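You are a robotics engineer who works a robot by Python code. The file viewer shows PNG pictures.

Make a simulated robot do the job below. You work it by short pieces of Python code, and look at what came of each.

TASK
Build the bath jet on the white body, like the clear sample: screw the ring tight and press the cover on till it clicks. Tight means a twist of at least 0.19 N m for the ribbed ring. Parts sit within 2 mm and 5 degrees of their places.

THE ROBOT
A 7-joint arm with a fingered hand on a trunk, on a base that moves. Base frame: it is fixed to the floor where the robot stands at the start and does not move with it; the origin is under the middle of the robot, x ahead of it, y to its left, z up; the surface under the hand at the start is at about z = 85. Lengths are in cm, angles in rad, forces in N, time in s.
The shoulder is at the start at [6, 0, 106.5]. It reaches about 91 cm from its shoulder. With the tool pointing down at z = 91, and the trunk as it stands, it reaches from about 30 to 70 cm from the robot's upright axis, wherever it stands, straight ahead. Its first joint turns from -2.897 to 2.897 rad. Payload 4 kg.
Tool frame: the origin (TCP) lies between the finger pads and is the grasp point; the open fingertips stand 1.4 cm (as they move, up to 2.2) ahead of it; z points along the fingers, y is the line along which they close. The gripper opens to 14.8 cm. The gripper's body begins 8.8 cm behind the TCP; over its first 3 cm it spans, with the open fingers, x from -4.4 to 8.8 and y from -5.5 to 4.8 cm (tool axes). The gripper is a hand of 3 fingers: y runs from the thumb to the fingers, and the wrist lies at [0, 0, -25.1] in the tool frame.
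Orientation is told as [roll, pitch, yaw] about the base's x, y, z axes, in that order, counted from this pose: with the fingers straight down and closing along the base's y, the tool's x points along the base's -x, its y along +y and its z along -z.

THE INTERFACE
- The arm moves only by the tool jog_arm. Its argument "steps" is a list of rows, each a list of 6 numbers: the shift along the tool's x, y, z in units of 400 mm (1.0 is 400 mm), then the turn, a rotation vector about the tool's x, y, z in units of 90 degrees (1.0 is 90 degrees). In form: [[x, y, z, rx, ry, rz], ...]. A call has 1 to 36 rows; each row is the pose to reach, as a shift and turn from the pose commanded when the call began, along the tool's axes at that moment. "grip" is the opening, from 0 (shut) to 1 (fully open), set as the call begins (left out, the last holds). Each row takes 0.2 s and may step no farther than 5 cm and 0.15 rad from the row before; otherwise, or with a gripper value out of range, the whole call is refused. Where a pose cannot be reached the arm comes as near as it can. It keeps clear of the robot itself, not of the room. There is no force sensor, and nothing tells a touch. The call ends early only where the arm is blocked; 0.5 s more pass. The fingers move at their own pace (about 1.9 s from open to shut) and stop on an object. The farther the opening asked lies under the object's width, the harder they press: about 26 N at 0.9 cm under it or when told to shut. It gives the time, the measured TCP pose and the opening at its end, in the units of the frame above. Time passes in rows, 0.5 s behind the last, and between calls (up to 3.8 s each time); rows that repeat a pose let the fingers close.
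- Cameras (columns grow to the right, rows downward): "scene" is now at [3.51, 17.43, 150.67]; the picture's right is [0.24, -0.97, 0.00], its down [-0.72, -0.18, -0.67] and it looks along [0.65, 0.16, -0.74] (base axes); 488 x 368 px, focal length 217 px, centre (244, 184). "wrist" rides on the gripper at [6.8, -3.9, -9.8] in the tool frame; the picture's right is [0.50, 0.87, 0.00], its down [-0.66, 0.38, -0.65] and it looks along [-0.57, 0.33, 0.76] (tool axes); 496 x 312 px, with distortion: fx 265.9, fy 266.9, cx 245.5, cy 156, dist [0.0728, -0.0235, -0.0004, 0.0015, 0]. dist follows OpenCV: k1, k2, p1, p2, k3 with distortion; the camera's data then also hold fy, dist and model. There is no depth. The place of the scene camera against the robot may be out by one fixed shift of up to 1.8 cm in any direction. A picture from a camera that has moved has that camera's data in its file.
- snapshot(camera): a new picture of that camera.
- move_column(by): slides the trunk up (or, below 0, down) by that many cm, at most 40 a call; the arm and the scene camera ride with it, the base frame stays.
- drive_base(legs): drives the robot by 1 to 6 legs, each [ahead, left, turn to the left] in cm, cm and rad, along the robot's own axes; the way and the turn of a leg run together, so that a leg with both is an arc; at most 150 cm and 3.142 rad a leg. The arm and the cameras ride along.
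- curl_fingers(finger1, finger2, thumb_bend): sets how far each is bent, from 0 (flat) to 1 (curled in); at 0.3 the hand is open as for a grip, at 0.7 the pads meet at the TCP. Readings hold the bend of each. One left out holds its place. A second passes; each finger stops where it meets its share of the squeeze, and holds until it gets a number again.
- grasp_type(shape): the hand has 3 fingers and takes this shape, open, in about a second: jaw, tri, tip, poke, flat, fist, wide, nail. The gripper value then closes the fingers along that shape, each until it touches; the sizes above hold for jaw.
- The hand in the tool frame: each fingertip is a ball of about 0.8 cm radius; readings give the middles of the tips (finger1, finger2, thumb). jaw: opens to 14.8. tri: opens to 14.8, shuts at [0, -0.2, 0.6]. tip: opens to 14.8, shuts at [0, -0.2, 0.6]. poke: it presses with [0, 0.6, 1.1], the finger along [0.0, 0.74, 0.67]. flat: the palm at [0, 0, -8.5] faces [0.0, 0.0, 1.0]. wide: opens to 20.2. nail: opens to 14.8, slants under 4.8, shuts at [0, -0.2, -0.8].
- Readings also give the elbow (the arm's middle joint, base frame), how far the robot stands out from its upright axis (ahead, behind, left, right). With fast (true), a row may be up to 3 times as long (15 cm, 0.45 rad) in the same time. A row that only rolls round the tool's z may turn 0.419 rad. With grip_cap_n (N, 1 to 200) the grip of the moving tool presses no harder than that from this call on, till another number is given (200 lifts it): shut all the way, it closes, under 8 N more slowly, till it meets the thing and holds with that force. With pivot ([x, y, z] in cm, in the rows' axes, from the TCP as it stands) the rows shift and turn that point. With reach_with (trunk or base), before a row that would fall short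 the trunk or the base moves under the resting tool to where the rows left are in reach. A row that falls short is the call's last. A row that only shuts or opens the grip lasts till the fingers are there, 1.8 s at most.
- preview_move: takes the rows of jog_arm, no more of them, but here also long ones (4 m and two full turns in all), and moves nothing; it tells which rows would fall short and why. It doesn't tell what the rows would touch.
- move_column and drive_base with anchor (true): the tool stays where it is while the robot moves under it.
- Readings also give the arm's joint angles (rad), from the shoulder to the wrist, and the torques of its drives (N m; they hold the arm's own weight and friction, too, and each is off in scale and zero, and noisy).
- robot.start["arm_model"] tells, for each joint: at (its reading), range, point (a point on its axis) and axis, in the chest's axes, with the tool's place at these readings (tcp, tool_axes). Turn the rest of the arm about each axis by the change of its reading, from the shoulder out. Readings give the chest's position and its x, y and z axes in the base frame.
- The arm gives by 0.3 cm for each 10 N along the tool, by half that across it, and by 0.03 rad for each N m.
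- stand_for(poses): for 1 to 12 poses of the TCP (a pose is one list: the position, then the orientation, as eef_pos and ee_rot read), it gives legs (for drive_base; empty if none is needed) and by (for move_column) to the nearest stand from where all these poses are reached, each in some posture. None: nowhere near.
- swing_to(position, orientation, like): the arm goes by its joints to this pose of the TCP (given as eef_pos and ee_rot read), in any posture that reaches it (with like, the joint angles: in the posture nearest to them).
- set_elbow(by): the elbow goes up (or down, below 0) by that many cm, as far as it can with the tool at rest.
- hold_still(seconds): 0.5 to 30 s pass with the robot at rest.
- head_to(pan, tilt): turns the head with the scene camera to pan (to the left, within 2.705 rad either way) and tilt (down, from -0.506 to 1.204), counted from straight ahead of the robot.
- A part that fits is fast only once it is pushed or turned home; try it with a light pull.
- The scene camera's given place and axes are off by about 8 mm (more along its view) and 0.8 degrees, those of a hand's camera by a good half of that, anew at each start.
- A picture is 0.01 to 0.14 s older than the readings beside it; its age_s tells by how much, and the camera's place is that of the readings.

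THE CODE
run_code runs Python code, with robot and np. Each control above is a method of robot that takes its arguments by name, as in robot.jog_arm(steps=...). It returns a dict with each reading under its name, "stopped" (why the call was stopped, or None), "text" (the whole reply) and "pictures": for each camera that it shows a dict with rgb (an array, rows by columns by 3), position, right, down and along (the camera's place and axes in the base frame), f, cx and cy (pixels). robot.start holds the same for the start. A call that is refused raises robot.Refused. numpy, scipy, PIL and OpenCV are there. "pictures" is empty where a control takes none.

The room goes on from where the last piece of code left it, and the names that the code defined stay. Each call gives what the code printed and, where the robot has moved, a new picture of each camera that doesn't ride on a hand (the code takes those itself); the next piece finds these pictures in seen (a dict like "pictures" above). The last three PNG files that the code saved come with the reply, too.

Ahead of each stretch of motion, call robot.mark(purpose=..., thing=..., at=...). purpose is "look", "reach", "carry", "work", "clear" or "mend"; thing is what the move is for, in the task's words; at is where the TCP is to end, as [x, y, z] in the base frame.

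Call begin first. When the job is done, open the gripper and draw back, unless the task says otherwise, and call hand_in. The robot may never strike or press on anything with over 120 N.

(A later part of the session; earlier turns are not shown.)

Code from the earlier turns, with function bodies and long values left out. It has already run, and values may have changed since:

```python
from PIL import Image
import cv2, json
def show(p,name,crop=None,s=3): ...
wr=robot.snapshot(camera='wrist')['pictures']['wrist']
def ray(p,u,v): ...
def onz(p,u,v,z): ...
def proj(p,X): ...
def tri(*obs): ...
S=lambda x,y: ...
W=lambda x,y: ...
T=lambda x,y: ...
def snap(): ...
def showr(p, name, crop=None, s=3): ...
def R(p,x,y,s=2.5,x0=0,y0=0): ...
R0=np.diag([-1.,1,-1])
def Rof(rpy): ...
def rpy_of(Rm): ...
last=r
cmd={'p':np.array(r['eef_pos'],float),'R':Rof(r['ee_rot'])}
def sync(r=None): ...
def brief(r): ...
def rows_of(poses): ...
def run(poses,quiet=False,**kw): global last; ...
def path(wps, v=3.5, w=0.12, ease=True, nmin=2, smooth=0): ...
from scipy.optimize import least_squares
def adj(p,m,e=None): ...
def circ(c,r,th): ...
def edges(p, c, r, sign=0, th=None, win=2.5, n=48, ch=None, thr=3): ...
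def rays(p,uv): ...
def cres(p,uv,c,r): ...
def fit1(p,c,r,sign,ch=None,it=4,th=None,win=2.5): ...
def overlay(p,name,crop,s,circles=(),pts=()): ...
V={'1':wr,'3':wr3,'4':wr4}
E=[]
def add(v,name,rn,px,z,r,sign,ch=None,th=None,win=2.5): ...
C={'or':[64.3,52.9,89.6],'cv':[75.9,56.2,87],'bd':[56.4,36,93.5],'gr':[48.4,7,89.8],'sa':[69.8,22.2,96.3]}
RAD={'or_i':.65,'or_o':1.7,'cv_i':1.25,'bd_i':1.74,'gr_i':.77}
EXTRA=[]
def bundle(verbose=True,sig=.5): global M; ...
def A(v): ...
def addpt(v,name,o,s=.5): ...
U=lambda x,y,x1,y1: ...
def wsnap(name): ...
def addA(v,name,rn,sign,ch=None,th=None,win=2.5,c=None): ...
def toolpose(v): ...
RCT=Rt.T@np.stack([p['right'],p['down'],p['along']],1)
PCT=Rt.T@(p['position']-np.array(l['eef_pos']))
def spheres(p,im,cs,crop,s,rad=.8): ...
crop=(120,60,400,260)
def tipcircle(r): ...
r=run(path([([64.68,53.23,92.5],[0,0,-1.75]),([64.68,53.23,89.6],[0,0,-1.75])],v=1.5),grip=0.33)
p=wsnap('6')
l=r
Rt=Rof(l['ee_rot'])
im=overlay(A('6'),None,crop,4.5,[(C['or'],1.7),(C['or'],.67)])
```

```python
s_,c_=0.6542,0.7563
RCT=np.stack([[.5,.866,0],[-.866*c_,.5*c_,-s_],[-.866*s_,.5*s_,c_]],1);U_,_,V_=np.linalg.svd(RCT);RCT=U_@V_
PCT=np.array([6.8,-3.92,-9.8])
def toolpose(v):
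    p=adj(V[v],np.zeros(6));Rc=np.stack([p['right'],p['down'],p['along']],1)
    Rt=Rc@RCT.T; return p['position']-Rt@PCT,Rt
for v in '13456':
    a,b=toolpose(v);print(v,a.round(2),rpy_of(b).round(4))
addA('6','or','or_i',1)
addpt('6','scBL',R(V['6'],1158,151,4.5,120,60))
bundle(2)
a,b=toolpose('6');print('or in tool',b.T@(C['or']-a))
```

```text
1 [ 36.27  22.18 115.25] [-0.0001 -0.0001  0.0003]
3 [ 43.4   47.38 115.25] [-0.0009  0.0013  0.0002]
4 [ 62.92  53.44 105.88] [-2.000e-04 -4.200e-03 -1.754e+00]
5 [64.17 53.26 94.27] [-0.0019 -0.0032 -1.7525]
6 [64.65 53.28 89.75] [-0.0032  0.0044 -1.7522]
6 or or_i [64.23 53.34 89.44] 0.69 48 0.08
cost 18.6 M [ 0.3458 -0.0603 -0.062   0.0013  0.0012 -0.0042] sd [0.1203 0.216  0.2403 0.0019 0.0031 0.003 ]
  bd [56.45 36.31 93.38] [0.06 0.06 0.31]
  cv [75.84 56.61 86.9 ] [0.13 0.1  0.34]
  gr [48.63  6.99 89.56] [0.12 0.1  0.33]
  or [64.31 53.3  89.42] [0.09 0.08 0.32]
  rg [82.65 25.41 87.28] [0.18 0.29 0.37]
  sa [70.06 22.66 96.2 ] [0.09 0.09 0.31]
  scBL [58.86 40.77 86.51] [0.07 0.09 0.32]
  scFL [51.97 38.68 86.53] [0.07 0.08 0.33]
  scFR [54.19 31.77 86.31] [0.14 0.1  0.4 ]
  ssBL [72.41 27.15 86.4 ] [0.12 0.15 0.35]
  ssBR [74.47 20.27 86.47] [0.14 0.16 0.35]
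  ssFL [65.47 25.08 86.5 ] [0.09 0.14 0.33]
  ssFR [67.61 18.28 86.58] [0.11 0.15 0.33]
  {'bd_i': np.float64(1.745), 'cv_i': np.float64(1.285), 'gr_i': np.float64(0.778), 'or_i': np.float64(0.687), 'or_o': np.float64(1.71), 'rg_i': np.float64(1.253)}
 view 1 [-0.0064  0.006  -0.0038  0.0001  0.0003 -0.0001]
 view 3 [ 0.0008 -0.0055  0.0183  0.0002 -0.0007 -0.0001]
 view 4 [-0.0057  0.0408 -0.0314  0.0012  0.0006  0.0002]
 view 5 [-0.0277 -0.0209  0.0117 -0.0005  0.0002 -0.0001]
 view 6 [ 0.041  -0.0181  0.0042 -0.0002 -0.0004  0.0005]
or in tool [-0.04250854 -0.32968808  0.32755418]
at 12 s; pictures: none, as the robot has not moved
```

```python
def shift(d,n=2,rot=None,**kw):
    Rm=cmd['R'] if rot is None else rot
    return run(path([(cmd['p']+np.array(d,float),Rm)],nmin=n,ease=False),**kw)
def grip(g,n=1,**kw): return run([(cmd['p'],cmd['R'])]*n,grip=g,**kw)
r=shift([-.33,.02,-.1],1)
r=grip(0,grip_cap_n=8)
print(r['fingertips'],r['bend'],tipcircle(r))
p=wsnap('7');l=r;a,Rt=toolpose('7');print(a,rpy_of(Rt))
im=overlay(A('7'),None,crop,4.5,[(C['or'],1.7),(C['or'],.67)])
spheres(A('7'),im,[a+Rt@np.array(t) for t in l['fingertips']],crop,4.5)
Image.fromarray(im).save('a.png')
```

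```text
t 12.3 pos [64.53, 53.34, 89.69] rot [-0.001, 0.003, -1.742] w 4.83 stop None
  q [-0.745, 0.902, -0.459, 1.168, 0.394, 1.154, 0.454] tau [0.04, -18.23, -1.66, -5.89, -0.08, -0.08, -0.01] chest [7.16, 25.19, 106.56]
t 13.6 pos [64.55, 53.4, 89.91] rot [-0.001, 0.003, -1.742] w 2.85 stop None
  q [-0.745, 0.902, -0.459, 1.168, 0.394, 1.155, 0.454] tau [0.08, -15.86, -1.38, -5.0, -0.05, 0.14, 0.05] chest [7.15, 25.18, 106.56]
[[1.83, 1.11, 0.51], [-1.92, 0.96, 0.5], [0.01, -1.75, 0.49]] [0.63, 0.63, 0.64] (array([-0.01,  0.27]), 2.02, array([0.51, 0.5 , 0.49]))
[64.45766539 53.31089685 89.84313804] [-0.00379771  0.00472875 -1.7430575 ]
at 14 s; pictures: scene, a.png
```

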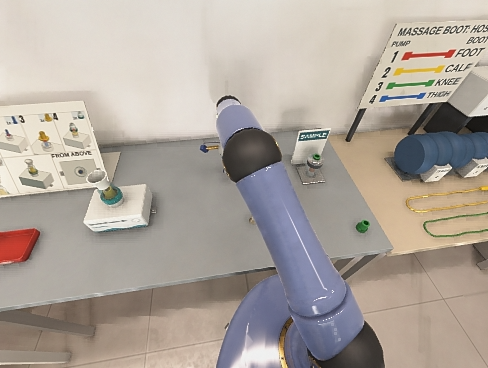

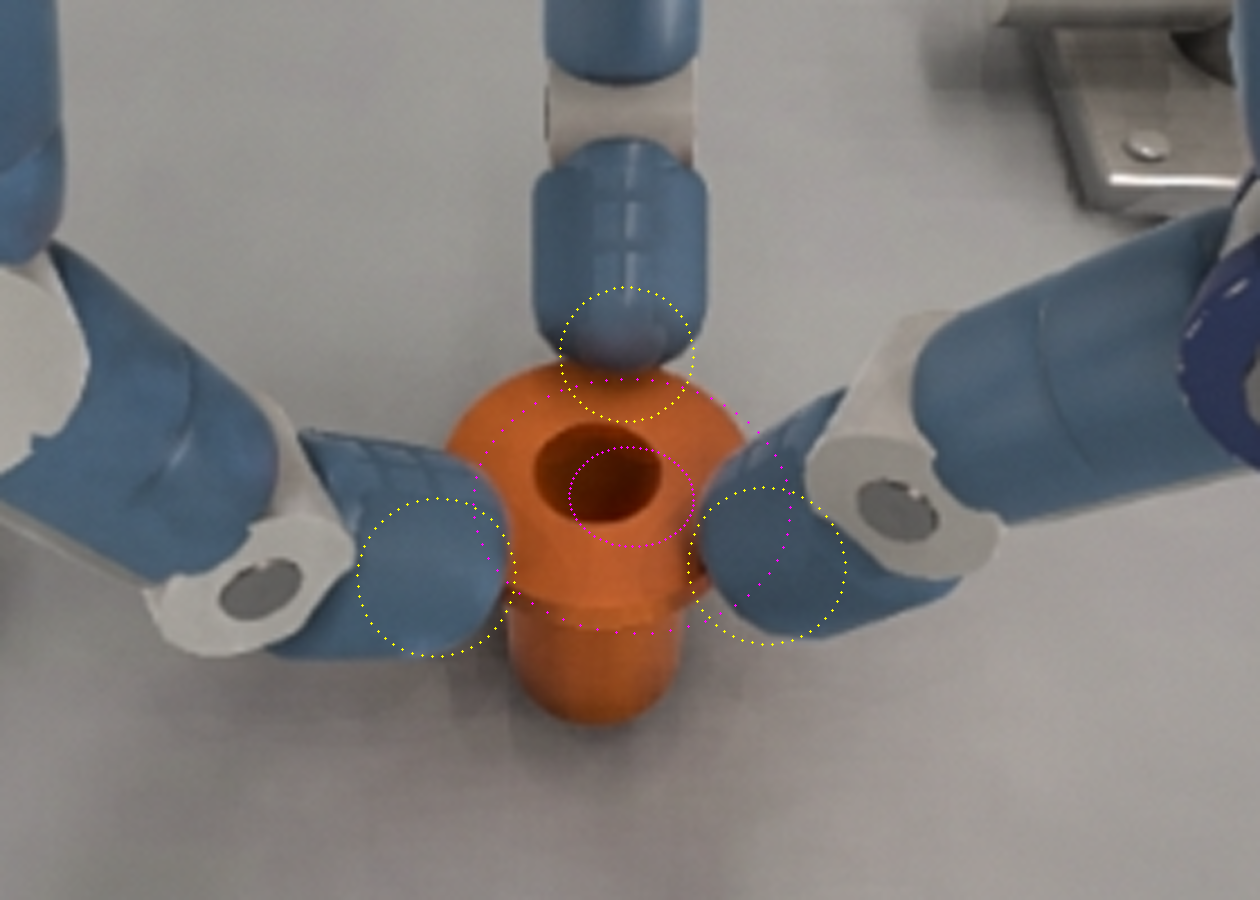

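```python
robot.mark(purpose='mend',thing='orange insert',at=[64.5,53.3,88.9])
r=grip(0.36)
print(r['fingertips'],r['bend'],tipcircle(r))
p=wsnap('8');l=r;a,Rt=toolpose('8');print(a,rpy_of(Rt))
EXTRA[:]=[lambda m,ve,cc,rr:((RCT@m[:3])[2]-0.68)/0.05]
bundle()
c,rr,uv,e=fit1(A('8'),onz(*R(A('8'),610,480,4.5,120,60),C['or'][2]),.68,1,win=6);print(c,rr,e)
im=overlay(A('8'),None,crop,4.5,[(c,1.7),(c,.67)])
spheres(A('8'),im,[a+Rt@np.array(t) for t in l['fingertips']],crop,4.5)
Image.fromarray(im).save('a.png')
```

```text
t 15.0 pos [64.52, 53.36, 89.7] rot [-0.002, 0.003, -1.742] w 5.35 stop None
  q [-0.745, 0.902, -0.459, 1.168, 0.394, 1.155, 0.454] tau [0.2, -18.09, -1.74, -6.15, -0.01, -0.04, 0.02] chest [7.17, 25.19, 106.56]
[[3.0, 1.79, 0.62], [-3.06, 1.72, 0.55], [0.04, -3.41, 0.62]] [0.55, 0.56, 0.56] (array([-0.01,  0.06]), 3.47, array([0.62, 0.55, 0.62]))
[64.3874946  53.24152758 89.60481088] [-0.00370834  0.00305377 -1.74417639]
cost 20.9 M [ 0.3459 -0.5044  0.4431  0.0013  0.0013 -0.0042] sd [0.1204 0.0959 0.0866 0.0019 0.0031 0.003 ]
  bd [56.45 36.31 92.7 ] [0.06 0.06 0.09]
  cv [75.84 56.61 86.22] [0.13 0.11 0.16]
  gr [48.63  6.98 88.88] [0.12 0.1  0.13]
  or [64.31 53.3  88.74] [0.09 0.09 0.12]
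  rg [82.65 25.41 86.6 ] [0.18 0.29 0.21]
  sa [70.06 22.66 95.52] [0.09 0.09 0.1 ]
  scBL [58.85 40.77 85.83] [0.07 0.09 0.12]
  scFL [51.97 38.68 85.86] [0.07 0.08 0.14]
  scFR [54.19 31.77 85.63] [0.14 0.1  0.27]
  ssBL [72.41 27.15 85.72] [0.12 0.15 0.17]
  ssBR [74.47 20.27 85.79] [0.14 0.16 0.18]
  ssFL [65.47 25.08 85.83] [0.09 0.14 0.14]
  ssFR [67.61 18.28 85.9 ] [0.11 0.15 0.14]
  {'bd_i': np.float64(1.745), 'cv_i': np.float64(1.286), 'gr_i': np.float64(0.779), 'or_i': np.float64(0.688), 'or_o': np.float64(1.71), 'rg_i': np.float64(1.253)}
[64.65090262 53.17905083 88.74366994] 0.6908490624960566 0.08398579540201469
at 15 s; pictures: scene, a.png
```

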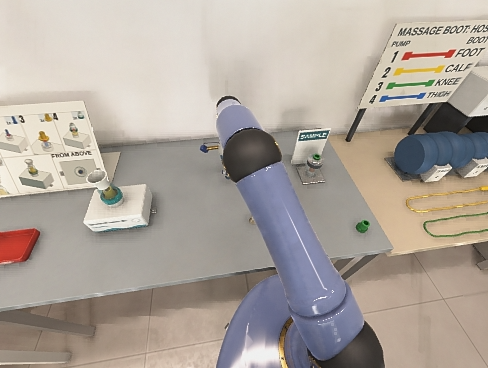

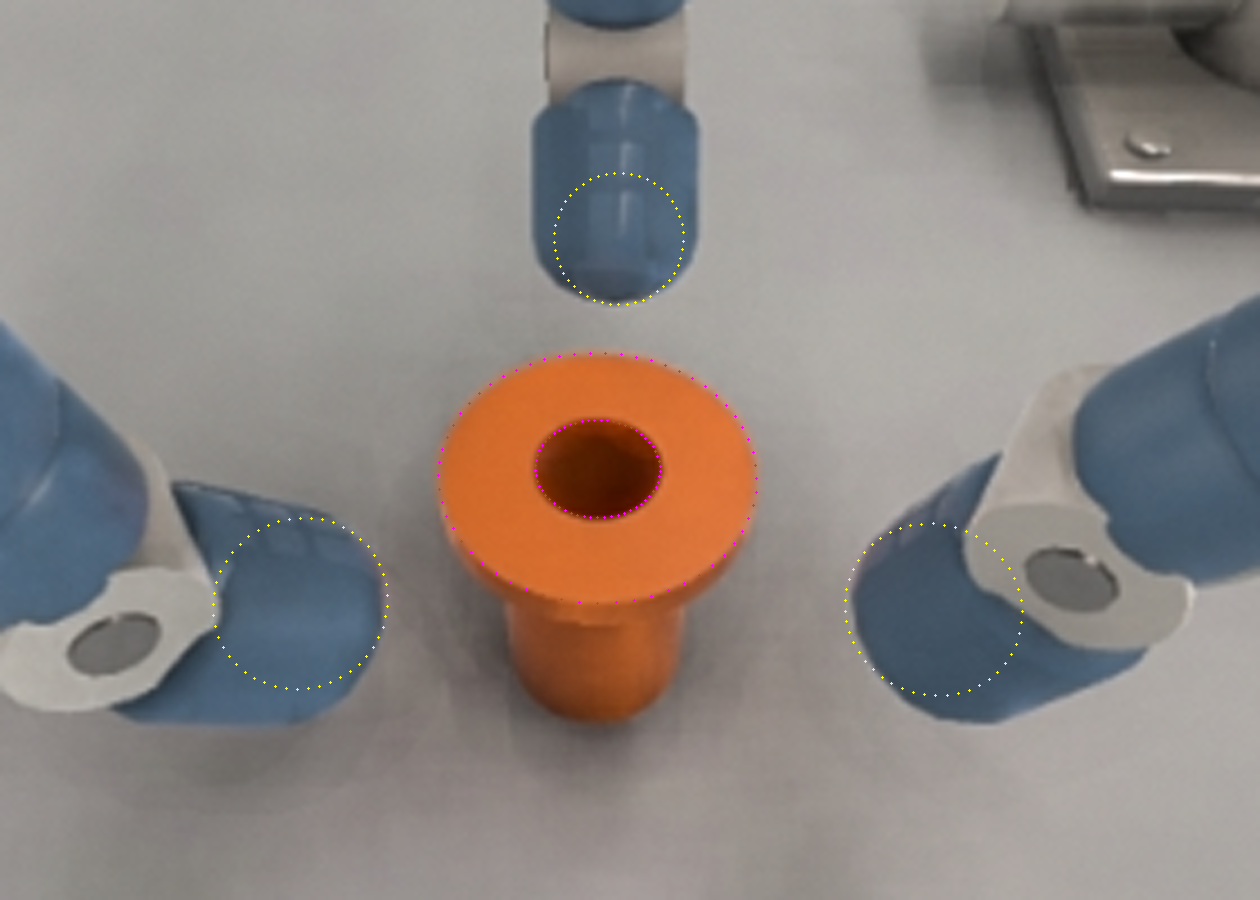

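```python
robot.mark(purpose='reach',thing='orange insert',at=[64.65,53.18,88.9])
r=shift([.26,-.06,-.72],2)
r=grip(0,grip_cap_n=8)
print(r['fingertips'],r['bend'],tipcircle(r))
def look(v,circles=(),crop=(120,60,400,260),s=4.5,name='a.png',tips=True):
    wsnap(v);a,Rt=toolpose(v);print('view',v,'tool',a.round(2),rpy_of(Rt).round(4))
    im=overlay(A(v),None,crop,s,circles)
    if tips: spheres(A(v),im,[a+Rt@np.array(t) for t in last['fingertips']],crop,s)
    Image.fromarray(im).save(name);return a,Rt
look('9',[(c,1.7),(c,.67)]);
```

```text
t 15.7 pos [64.64, 53.32, 88.98] rot [-0.002, 0.003, -1.742] w 5.36 stop None
  q [-0.754, 0.922, -0.483, 1.164, 0.422, 1.152, 0.438] tau [-0.15, -18.48, -1.74, -5.81, -0.03, -0.12, 0.01] chest [7.17, 25.18, 106.55]
t 17.2 pos [64.64, 53.33, 88.98] rot [-0.002, 0.003, -1.742] w 2.94 stop None
  q [-0.754, 0.922, -0.483, 1.164, 0.422, 1.15, 0.438] tau [0.2, -17.74, -1.94, -5.98, -0.02, -0.07, 0.02] chest [7.17, 25.19, 106.54]
[[1.86, 1.13, 0.52], [-2.07, 1.19, 0.61], [0.06, -2.18, 0.6]] [0.62, 0.61, 0.62] (array([-0.12,  0.06]), 2.25, array([0.52, 0.61, 0.6 ]))
view 9 tool [64.65 53.27 88.85] [-0.0022  0.0043 -1.7425]
at 17 s; pictures: scene, a.png
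```

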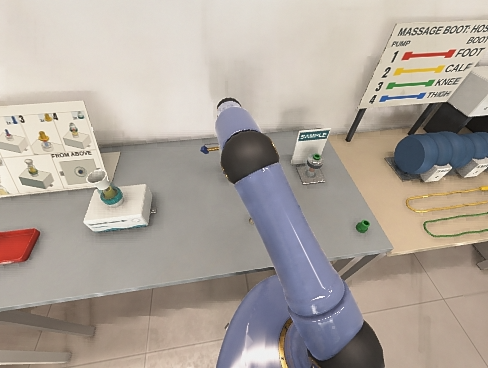

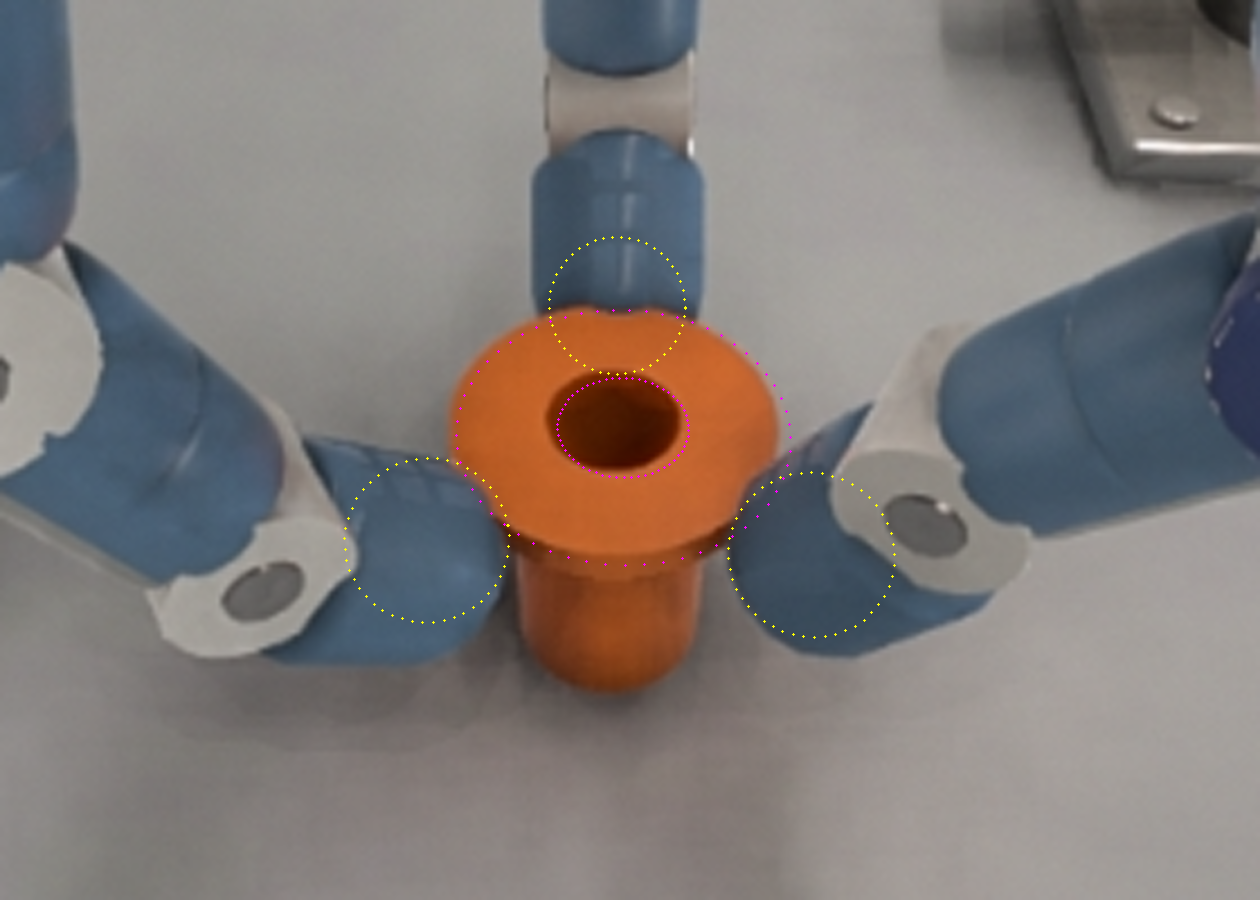

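```python
a,Rt=toolpose('9');cmd['p']=(a+np.array(last['eef_pos']))/2;cmd['R']=Rof([-0.001,0.002,-1.743])
robot.mark(purpose='carry',thing='orange insert',at=[56.45,36.3,94.1])
Y=-1.743
r=run(path([([64.4,52.8,94],[0,0,Y]),([62.5,49,99],[0,0,Y]),([57.5,38.5,99.5],[0,0,Y]),([56.45,36.35,98.3],[0,0,Y])],v=3,smooth=1))
print(r['fingertips'],tipcircle(r))
look('10',[(C['bd'],1.745)]);
```

```text
t 19.9 pos [56.5, 36.18, 98.35] rot [-0.001, 0.005, -1.742] w 2.94 stop None
  q [-0.728, 0.41, -0.609, 1.754, 0.271, 1.061, 0.197] tau [-0.16, -11.34, -1.28, -6.43, -0.09, 0.03, 0.06] chest [7.17, 25.18, 106.5]
[[1.86, 1.13, 0.52], [-2.13, 1.19, 0.54], [0.06, -2.18, 0.6]] (array([-0.15,  0.08]), 2.27, array([0.52, 0.54, 0.6 ]))
view 10 tool [56.47 36.12 98.22] [-0.002   0.0054 -1.7426]
at 20 s; pictures: scene, a.png
```

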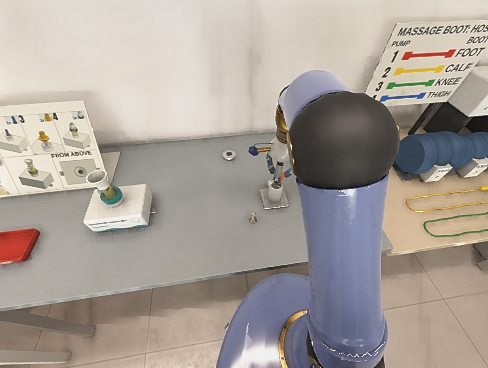

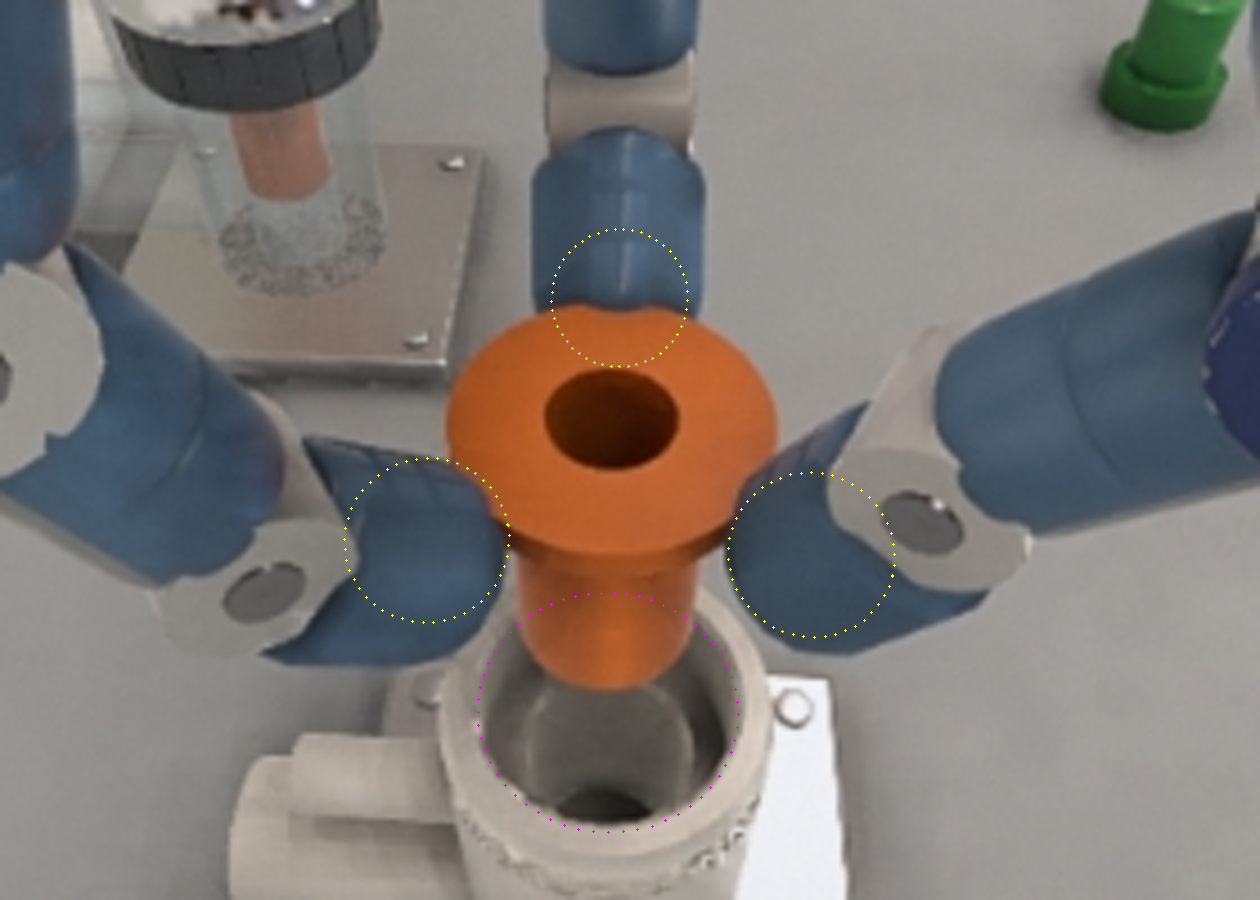

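```python
def arc(mid,half,n=36): return np.linspace(mid-half,mid+half,n)
def fit3(p,c,r,sign,ch=None,th=None,win=2.5,it=3):
    c=np.array(c,float)
    for i in range(it):
        uv=edges(p,c,r,sign,ch=ch,th=th,win=win if i<it-1 else 1.5)
        s=least_squares(lambda x:cres(p,uv,x,r),c,loss='soft_l1',f_scale=.3);c=s.x
    return c,uv,np.sqrt(np.mean(s.fun**2))
head=Y+np.pi/6   # camera heading
addA('10','bd','bd_i',1,th=arc(head+np.pi,2.0))
bundle(1)
p=A('10');a,Rt=toolpose('10')
co,ro,uv1,e=fit1(p,[a[0],a[1],a[2]-.1],.69,1,win=4);print('hole',co,ro,e)
th=np.r_[arc(head+1.1,.5,12),arc(head-1.1,.5,12)]
cf,rf,uv2,e=fit1(p,co,1.7,-1,ch=[1,0,-1],th=th);print('flange',cf,rf,e)
cb,rb,uv3,e=fit1(p,co-[0,0,3.75],1.1,-1,ch=[1,0,-1],th=arc(head+np.pi,1.5),win=4);print('tube end',cb,rb,e)
# tube on the table, view 8
cb8,rb8,uv,e=fit1(A('8'),[64.65,53.18,85.0],1.1,-1,ch=[1,0,-1],th=arc(head+np.pi,1.5),win=4);print('tube end on table',cb8,rb8,e)
b=C['bd']
overlay(p,'a.png',(200,120,320,265),8,[(b,1.745),(b,2.25),(b-[0,0,1.6],1.745),(b-[0,0,1.6],1.25)],[uv1,uv2,uv3]);
showr(p,'b.png',(110,20,410,170),4)
```

```text
10 bd bd_i [56.45 36.17 92.7 ] 1.791 31 0.41
cost 26.0 M [ 0.365  -0.5432  0.4098  0.0009  0.0009 -0.0051] sd [0.0908 0.08   0.0736 0.0019 0.0026 0.0025]
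  bd [56.44 36.29 92.71] [0.05 0.06 0.09]
  cv [75.85 56.63 86.19] [0.11 0.1  0.14]
  gr [48.61  6.96 88.93] [0.09 0.09 0.13]
  or [64.31 53.32 88.72] [0.08 0.08 0.1 ]
  rg [82.68 25.39 86.6 ] [0.18 0.29 0.21]
  sa [70.07 22.64 95.54] [0.09 0.08 0.1 ]
  scBL [58.84 40.76 85.82] [0.06 0.09 0.11]
  scFL [51.95 38.66 85.85] [0.07 0.08 0.13]
  scFR [54.18 31.75 85.63] [0.14 0.1  0.27]
  ssBL [72.42 27.14 85.73] [0.12 0.15 0.17]
  ssBR [74.49 20.25 85.81] [0.13 0.16 0.17]
  ssFL [65.47 25.06 85.84] [0.08 0.13 0.13]
  ssFR [67.62 18.25 85.92] [0.1  0.14 0.14]
  {'bd_i': np.float64(1.765), 'cv_i': np.float64(1.287), 'gr_i': np.float64(0.779), 'or_i': np.float64(0.69), 'or_o': np.float64(1.714), 'rg_i': np.float64(1.255)}
hole [56.61043537 36.07587567 98.11539875] 0.6866301626435335 0.08413824710440682
flange [56.61170475 36.08042688 98.11539875] 1.6836657492722749 0.05764322011997561
tube end [56.62498487 36.0448742  94.36539875] 1.0895566373146124 0.09986544605834798
tube end on table [64.63980553 53.20155407 85.        ] 1.0792364153615328 0.13950260362939199
at 20 s; pictures: a.png, b.png
```

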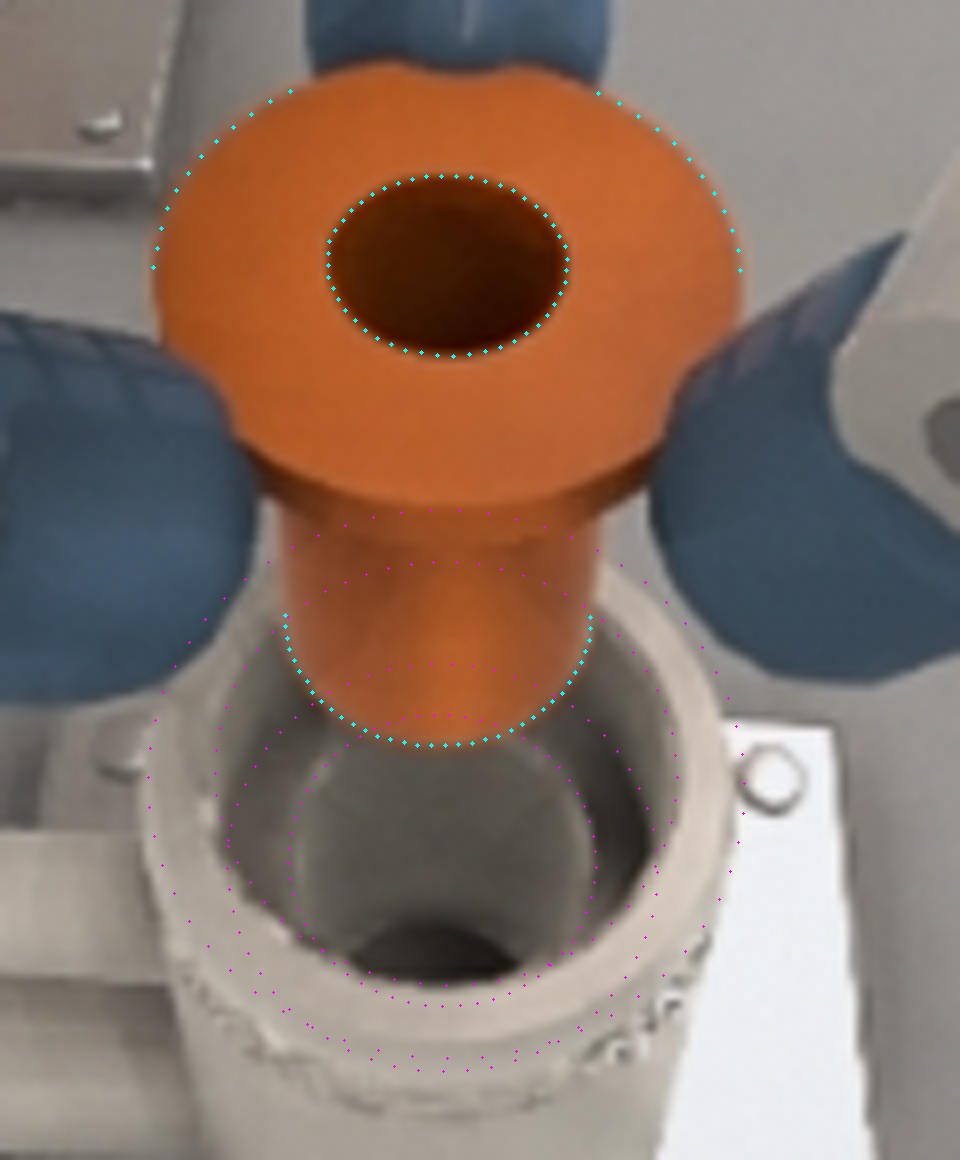

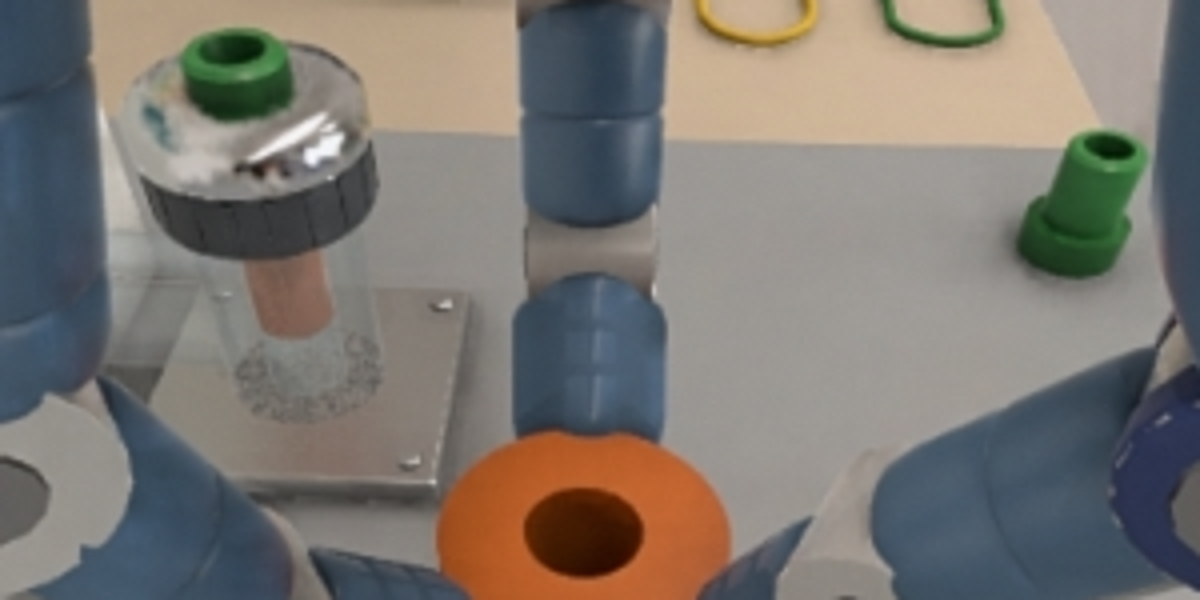

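```python
p0=cmd['p'].copy()
r=run(path([(p0+[-.16,.14,-1.5],cmd['R']),(p0+[-.16,.14,-3.95],cmd['R'])],v=1.0))
print(r['fingertips'],tipcircle(r))
a,Rt=look('11',[(C['bd'],1.76),(C['bd'],2.22)],crop=(170,100,350,260),s=7)
co,ro,uv1,e=fit1(A('11'),[a[0],a[1],a[2]-.1],.69,1,win=4);print('hole',co,ro,e)
```

```text
t 21.5 pos [56.33, 36.39, 94.4] rot [-0.002, 0.003, -1.742] w 3.01 stop None
  q [-0.71, 0.461, -0.579, 1.812, 0.305, 0.96, 0.175] tau [0.18, -11.63, -1.07, -5.52, 0.05, -0.06, 0.02] chest [7.17, 25.18, 106.5]
[[1.86, 1.13, 0.52], [-2.13, 1.19, 0.54], [0.06, -2.18, 0.6]] (array([-0.15,  0.08]), 2.27, array([0.52, 0.54, 0.6 ]))
view 11 tool [56.2  36.38 94.26] [-0.002   0.004  -1.7438]
hole [56.36960802 36.26820621 94.16485258] 0.6905130280063542 0.10286173365350708
at 21 s; pictures: scene, a.png
```

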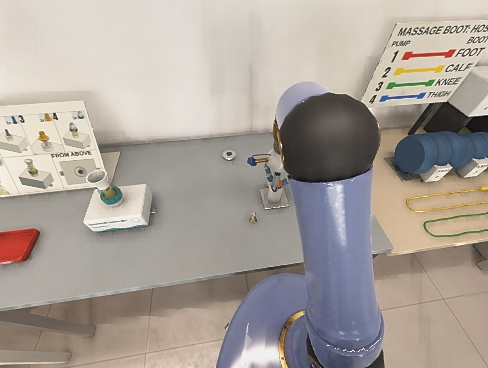

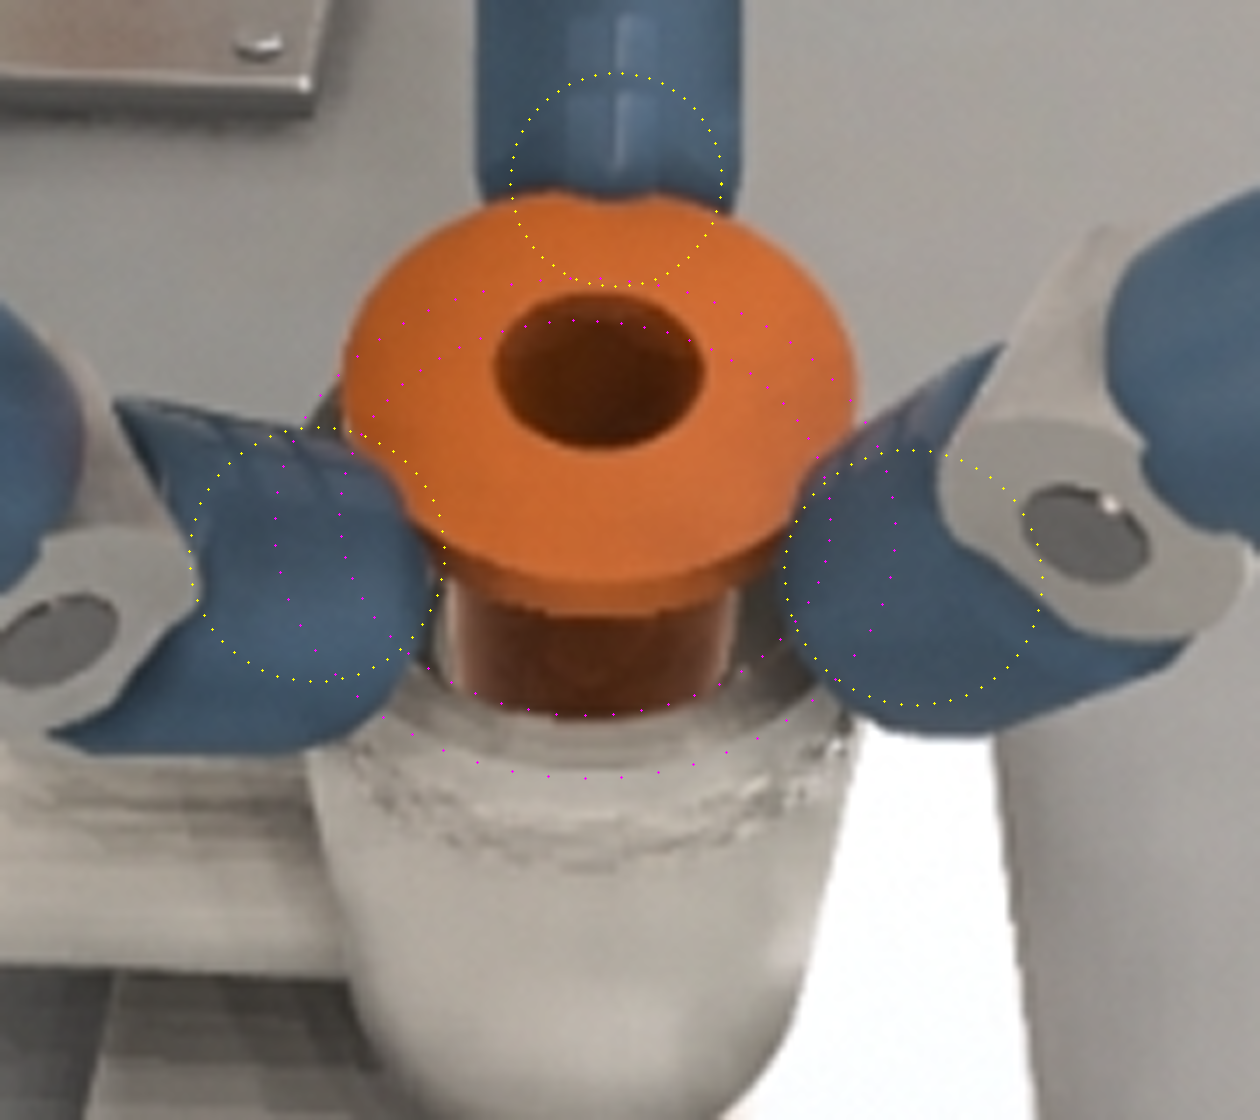

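```python
robot.mark(purpose='clear',thing='orange insert',at=[56.3,36.3,99])
p0=cmd['p'].copy()
r=run([(p0,cmd['R'])]*3+path([(p0+[0,0,4.7],cmd['R'])],v=2),grip=0.45)
a,Rt=look('12',[(C['bd'],1.76),(C['bd'],2.22)],crop=(170,120,350,280),s=7,tips=False)
showr(V['12'],'b.png',None,2.5)
```

```text
t 24.6 pos [56.39, 36.45, 99.07] rot [-0.001, 0.003, -1.742] w 6.66 stop None
  q [-0.728, 0.393, -0.599, 1.747, 0.251, 1.08, 0.218] tau [0.61, -10.76, -0.99, -5.9, 0.04, -0.12, -0.03] chest [7.16, 25.18, 106.5]
view 12 tool [56.24 36.35 99.14] [-1.5000e-03  2.6000e-03 -1.7421e+00]
at 25 s; pictures: scene, a.png, b.png
```

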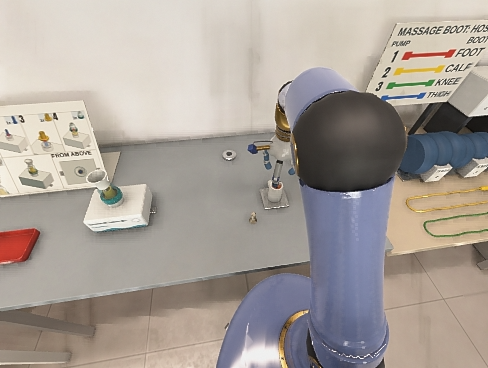

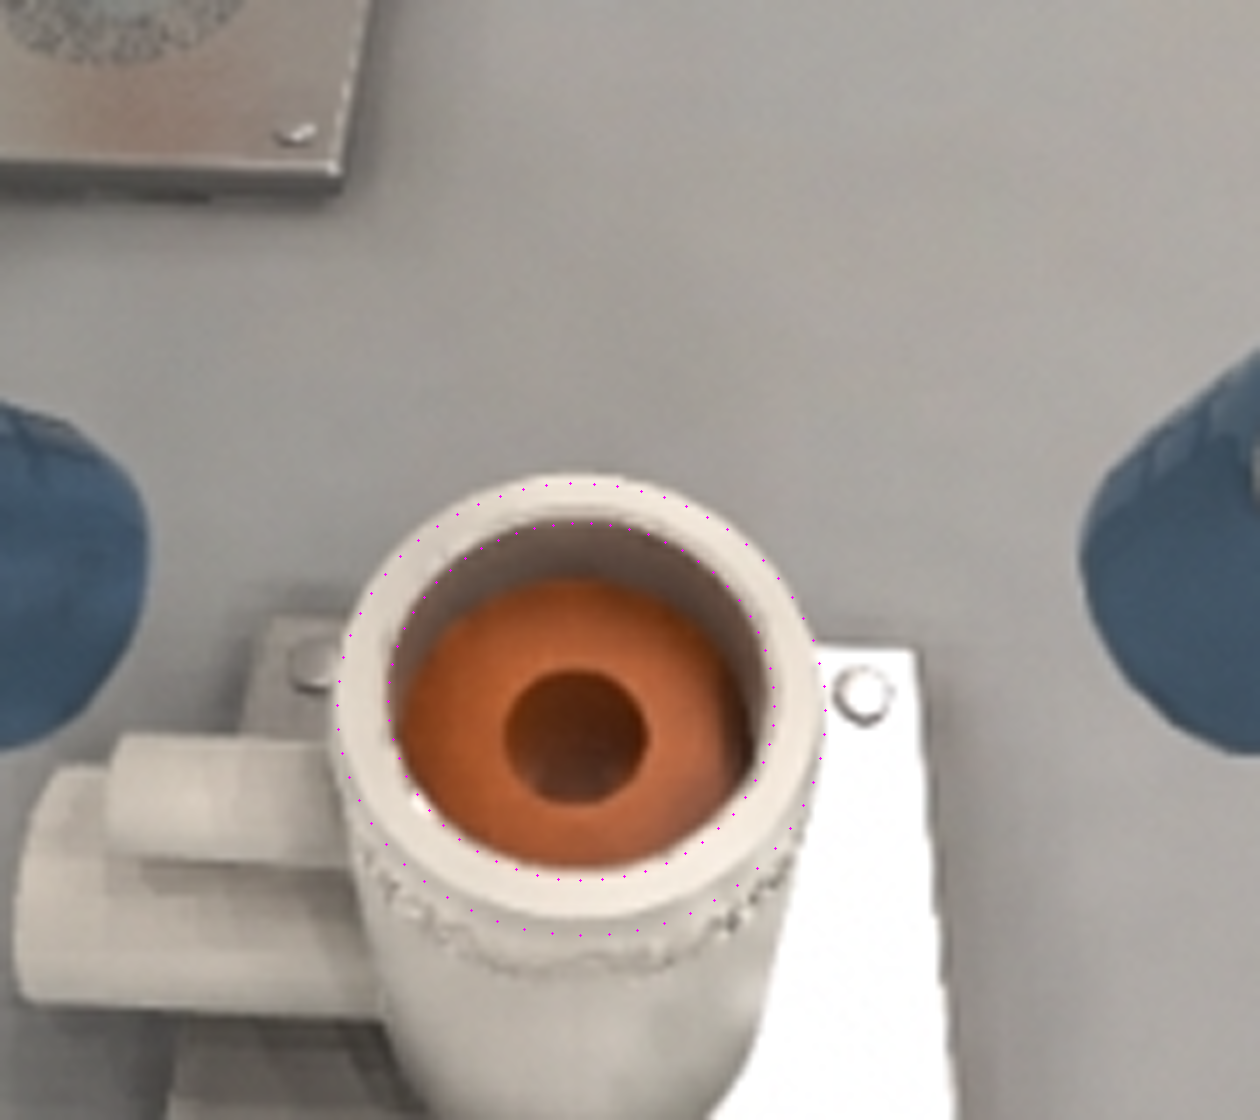

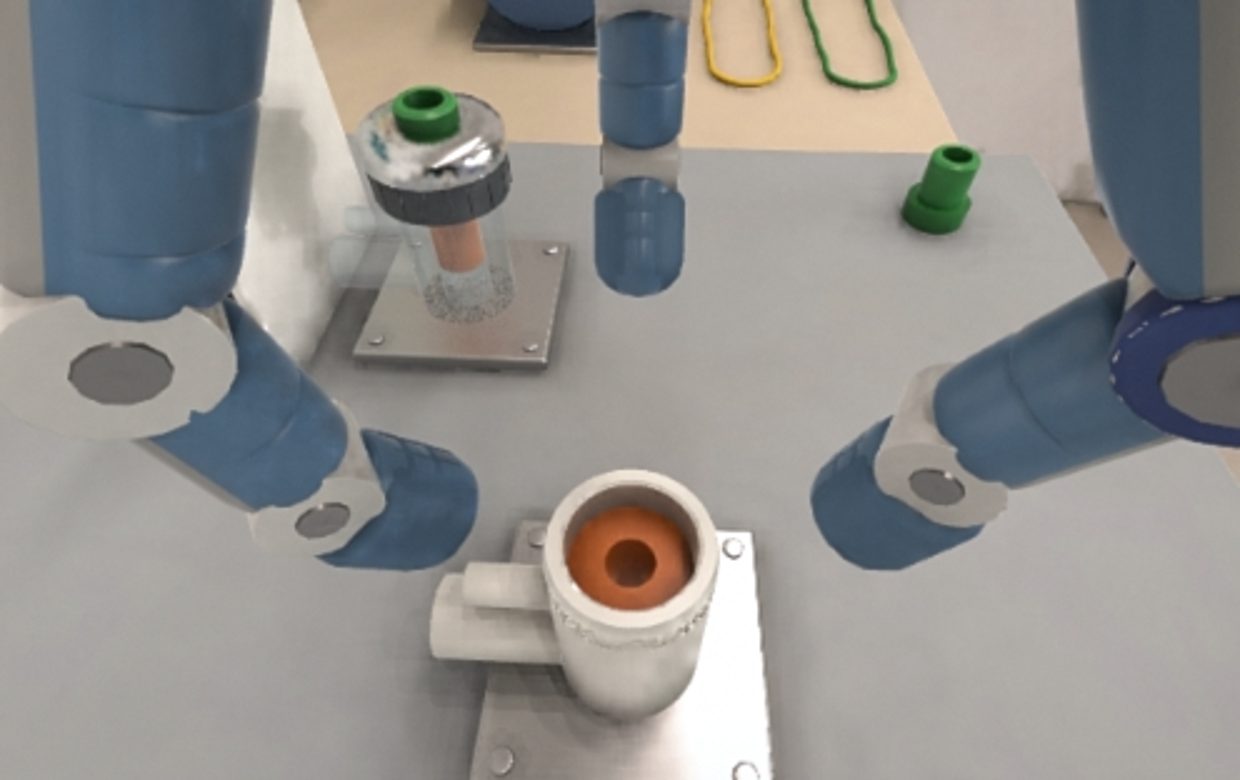

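```python
SIGP=[.07,.07,.07,.0015,.0015,.0015]
E[:]=[e for e in E if not(e[0]=='10' and e[1]=='bd')]
addA('12','bd','bd_i',1);RAD['bd_o']=2.2
addA('12','bd','bd_o',-1,th=arc(head,1.2))
addA('12','gr','gr_i',1,win=2);addA('12','sa','gr_i',1,win=2);addA('10','gr','gr_i',1,win=2);addA('10','sa','gr_i',1,win=2)
for v in '134':
    h=np.arctan2(*(C['bd']-V[v]['position'])[[1,0]]);addA(v,'bd','bd_o',-1,th=arc(h,.9))
addpt('12','scFR',R(V['12'],862,696,7,170,120),.4);addpt('10','scFR',R(V['10'],772,779,8,200,120),.4)
addpt('12','ssFL',R(V['12'],531,348));addpt('12','ssFR',R(V['12'],552,250));addpt('12','ssBL',R(V['12'],378,340))
addpt('12','scBL',R(V['12'],502,759))
bundle(2)
p=A('12')
c3,uv,e=fit3(p,C['bd']-[0,0,1.3],.69,1,ch=[1,0,0],win=4);print('seated hole',c3,e)
g=C['gr'];hg=np.arctan2(*(g-p['position'])[[1,0]])
print('green base',fit1(p,[g[0],g[1],85],1.68,-1,ch=[-1,2,-1],th=arc(hg+np.pi,1.4))[:2])
overlay(p,'a.png',(350,45,405,100),16,[(g,.78),(g-[0,0,.1],1.2),([g[0],g[1],85],1.68),([g[0],g[1],86.2],1.68)]);
s0=C['sa']
overlay(p,'b.png',(125,25,235,150),9,[(s0,.78),(s0-[0,0,1.2],1.25),(s0-[0,0,2.4],2.95),(s0-[0,0,4.1],2.9),([s0[0],s0[1],87.75],1.08)]);
```

```text
12 bd bd_i [56.5  36.24 92.71] 1.746 48 0.17
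12 bd bd_o [56.51 36.19 92.71] 2.199 36 0.09
12 gr gr_i [48.68  6.73 88.93] 0.77 48 0.15
12 sa gr_i [70.19 22.54 95.54] 0.798 46 0.46
10 gr gr_i [48.74  7.11 88.93] 0.777 48 0.26
10 sa gr_i [70.09 22.79 95.54] 0.864 43 0.64
1 bd bd_o [56.5  36.29 92.71] 2.239 36 0.12
3 bd bd_o [56.49 36.27 92.71] 2.181 36 0.09
4 bd bd_o [56.44 36.22 92.71] 2.215 36 0.1
cost 39.8 M [ 0.3189 -0.4908  0.4552  0.003   0.0012 -0.0056] sd [0.0889 0.0777 0.0719 0.0017 0.0024 0.0025]
  bd [56.45 36.26 92.7 ] [0.06 0.06 0.08]
  cv [75.84 56.59 86.13] [0.12 0.1  0.14]
  gr [48.68  6.92 88.88] [0.09 0.09 0.11]
  or [64.29 53.26 88.69] [0.08 0.09 0.1 ]
  rg [82.73 25.28 86.46] [0.18 0.28 0.21]
  sa [70.08 22.65 95.51] [0.08 0.08 0.09]
  scBL [58.84 40.7  85.77] [0.06 0.07 0.1 ]
  scFL [51.95 38.62 85.83] [0.07 0.08 0.13]
  scFR [54.06 31.75 85.86] [0.06 0.08 0.15]
  ssBL [72.42 27.11 85.68] [0.12 0.13 0.15]
  ssBR [74.49 20.25 85.75] [0.14 0.16 0.17]
  ssFL [65.47 25.09 85.78] [0.08 0.11 0.13]
  ssFR [67.6  18.19 85.81] [0.1  0.13 0.14]
  {'bd_i': np.float64(1.742), 'bd_o': np.float64(2.239), 'cv_i': np.float64(1.288), 'gr_i': np.float64(0.793), 'or_i': np.float64(0.689), 'or_o': np.float64(1.713), 'rg_i': np.float64(1.256)}
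 view 1 [ 0.0024  0.009   0.0096  0.0001 -0.0001 -0.0001]
 view 10 [-0.0022  0.0261  0.0105 -0.0001  0.0001 -0.0006]
 view 12 [-0.0132  0.0201 -0.0266  0.0013  0.0001  0.0002]
 view 3 [-0.0121 -0.0072  0.0453  0.0002 -0.0005 -0.    ]
 view 4 [ 0.0053  0.0239 -0.0347  0.0004  0.0002  0.0004]
 view 5 [-0.0222 -0.041   0.0029 -0.0006  0.0002 -0.    ]
 view 6 [ 0.0436 -0.0324 -0.0062 -0.0002 -0.0003  0.0006]
seated hole [56.47790806 36.20197237 91.51209174] 0.09428981133172551
green base (array([48.62939744,  6.83817288, 85.        ]), np.float64(1.5851001937532425))
at 25 s; pictures: a.png, b.png
```

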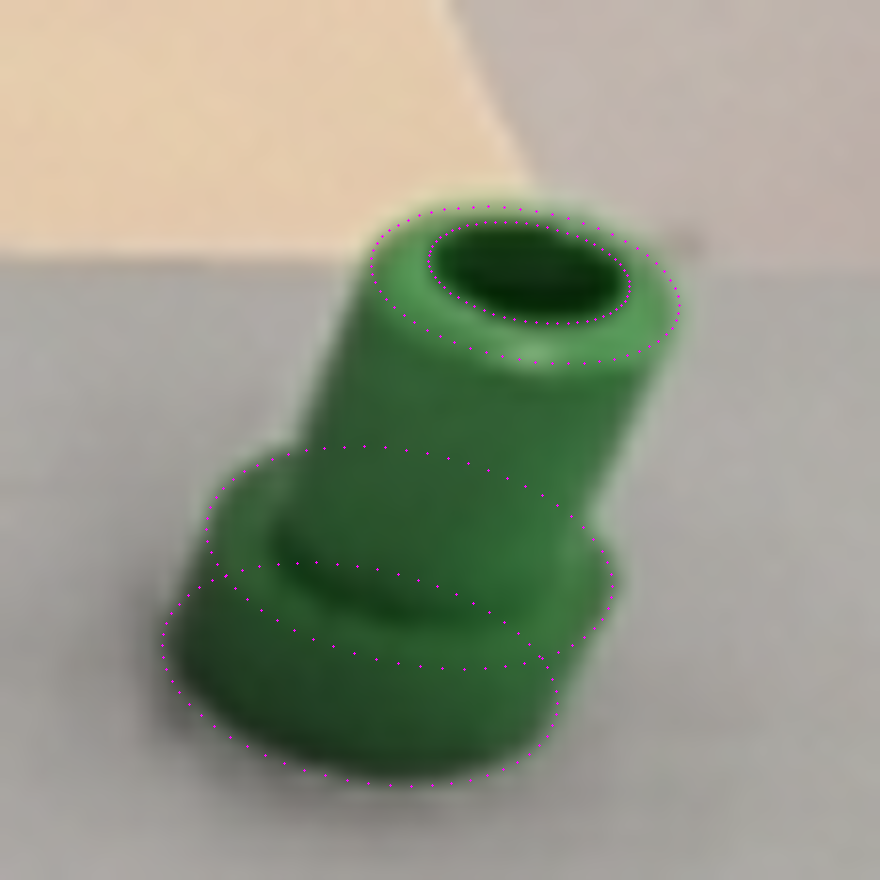

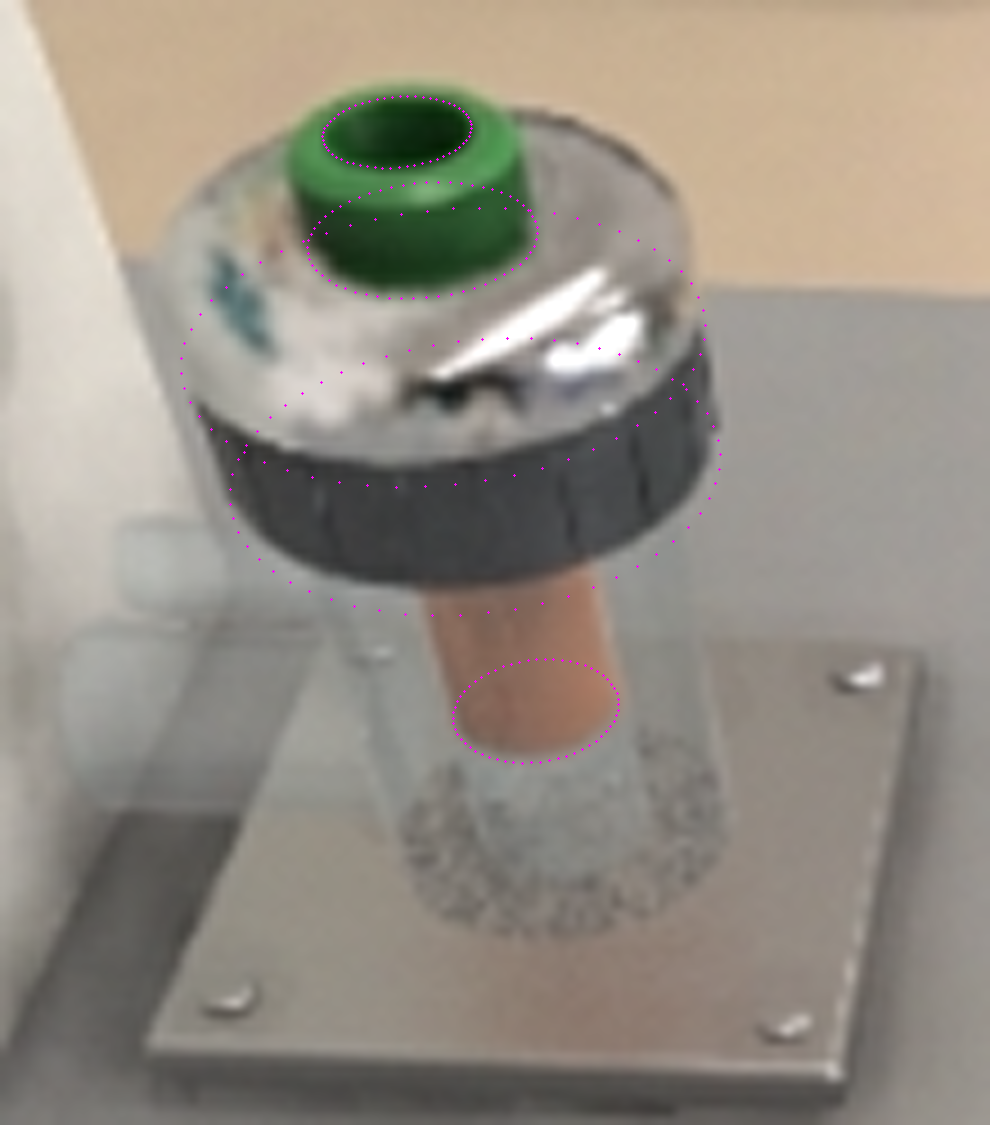

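```python
robot.mark(purpose='reach',thing='green nozzle',at=[48.68,6.92,88.4])
cmd['p']=np.array([56.31,36.38,99.1])
r=run(path([([50.5,13,98],cmd['R']),([48.72,7.1,94.5],cmd['R']),([48.70,7.0,92.0],cmd['R'])],v=3.5,smooth=1),grip=0.34)
print(r['fingertips'],tipcircle(r))
a,Rt=look('13',[(C['gr'],.78),([*C['gr'][:2],86.2],1.68)])
addA('13','gr','gr_i',1,win=4)
```

```text
t 27.5 pos [48.75, 7.02, 91.85] rot [-0.003, 0.004, -1.742] w 4.95 stop None
  q [-0.134, 0.419, -0.728, 2.021, 0.375, 0.84, -0.635] tau [0.11, -9.82, -1.68, -5.48, -0.09, 0.06, 0.05] chest [7.17, 25.19, 106.55]
[[2.77, 1.68, 0.58], [-2.96, 1.72, 0.59], [0.01, -3.31, 0.59]] (array([-0.11,  0.01]), 3.32, array([0.58, 0.59, 0.59]))
view 13 tool [48.69  6.97 91.79] [-0.0028  0.0035 -1.7408]
13 gr gr_i [48.7   6.92 88.88] 0.787 48 0.09
at 27 s; pictures: scene, a.png
```

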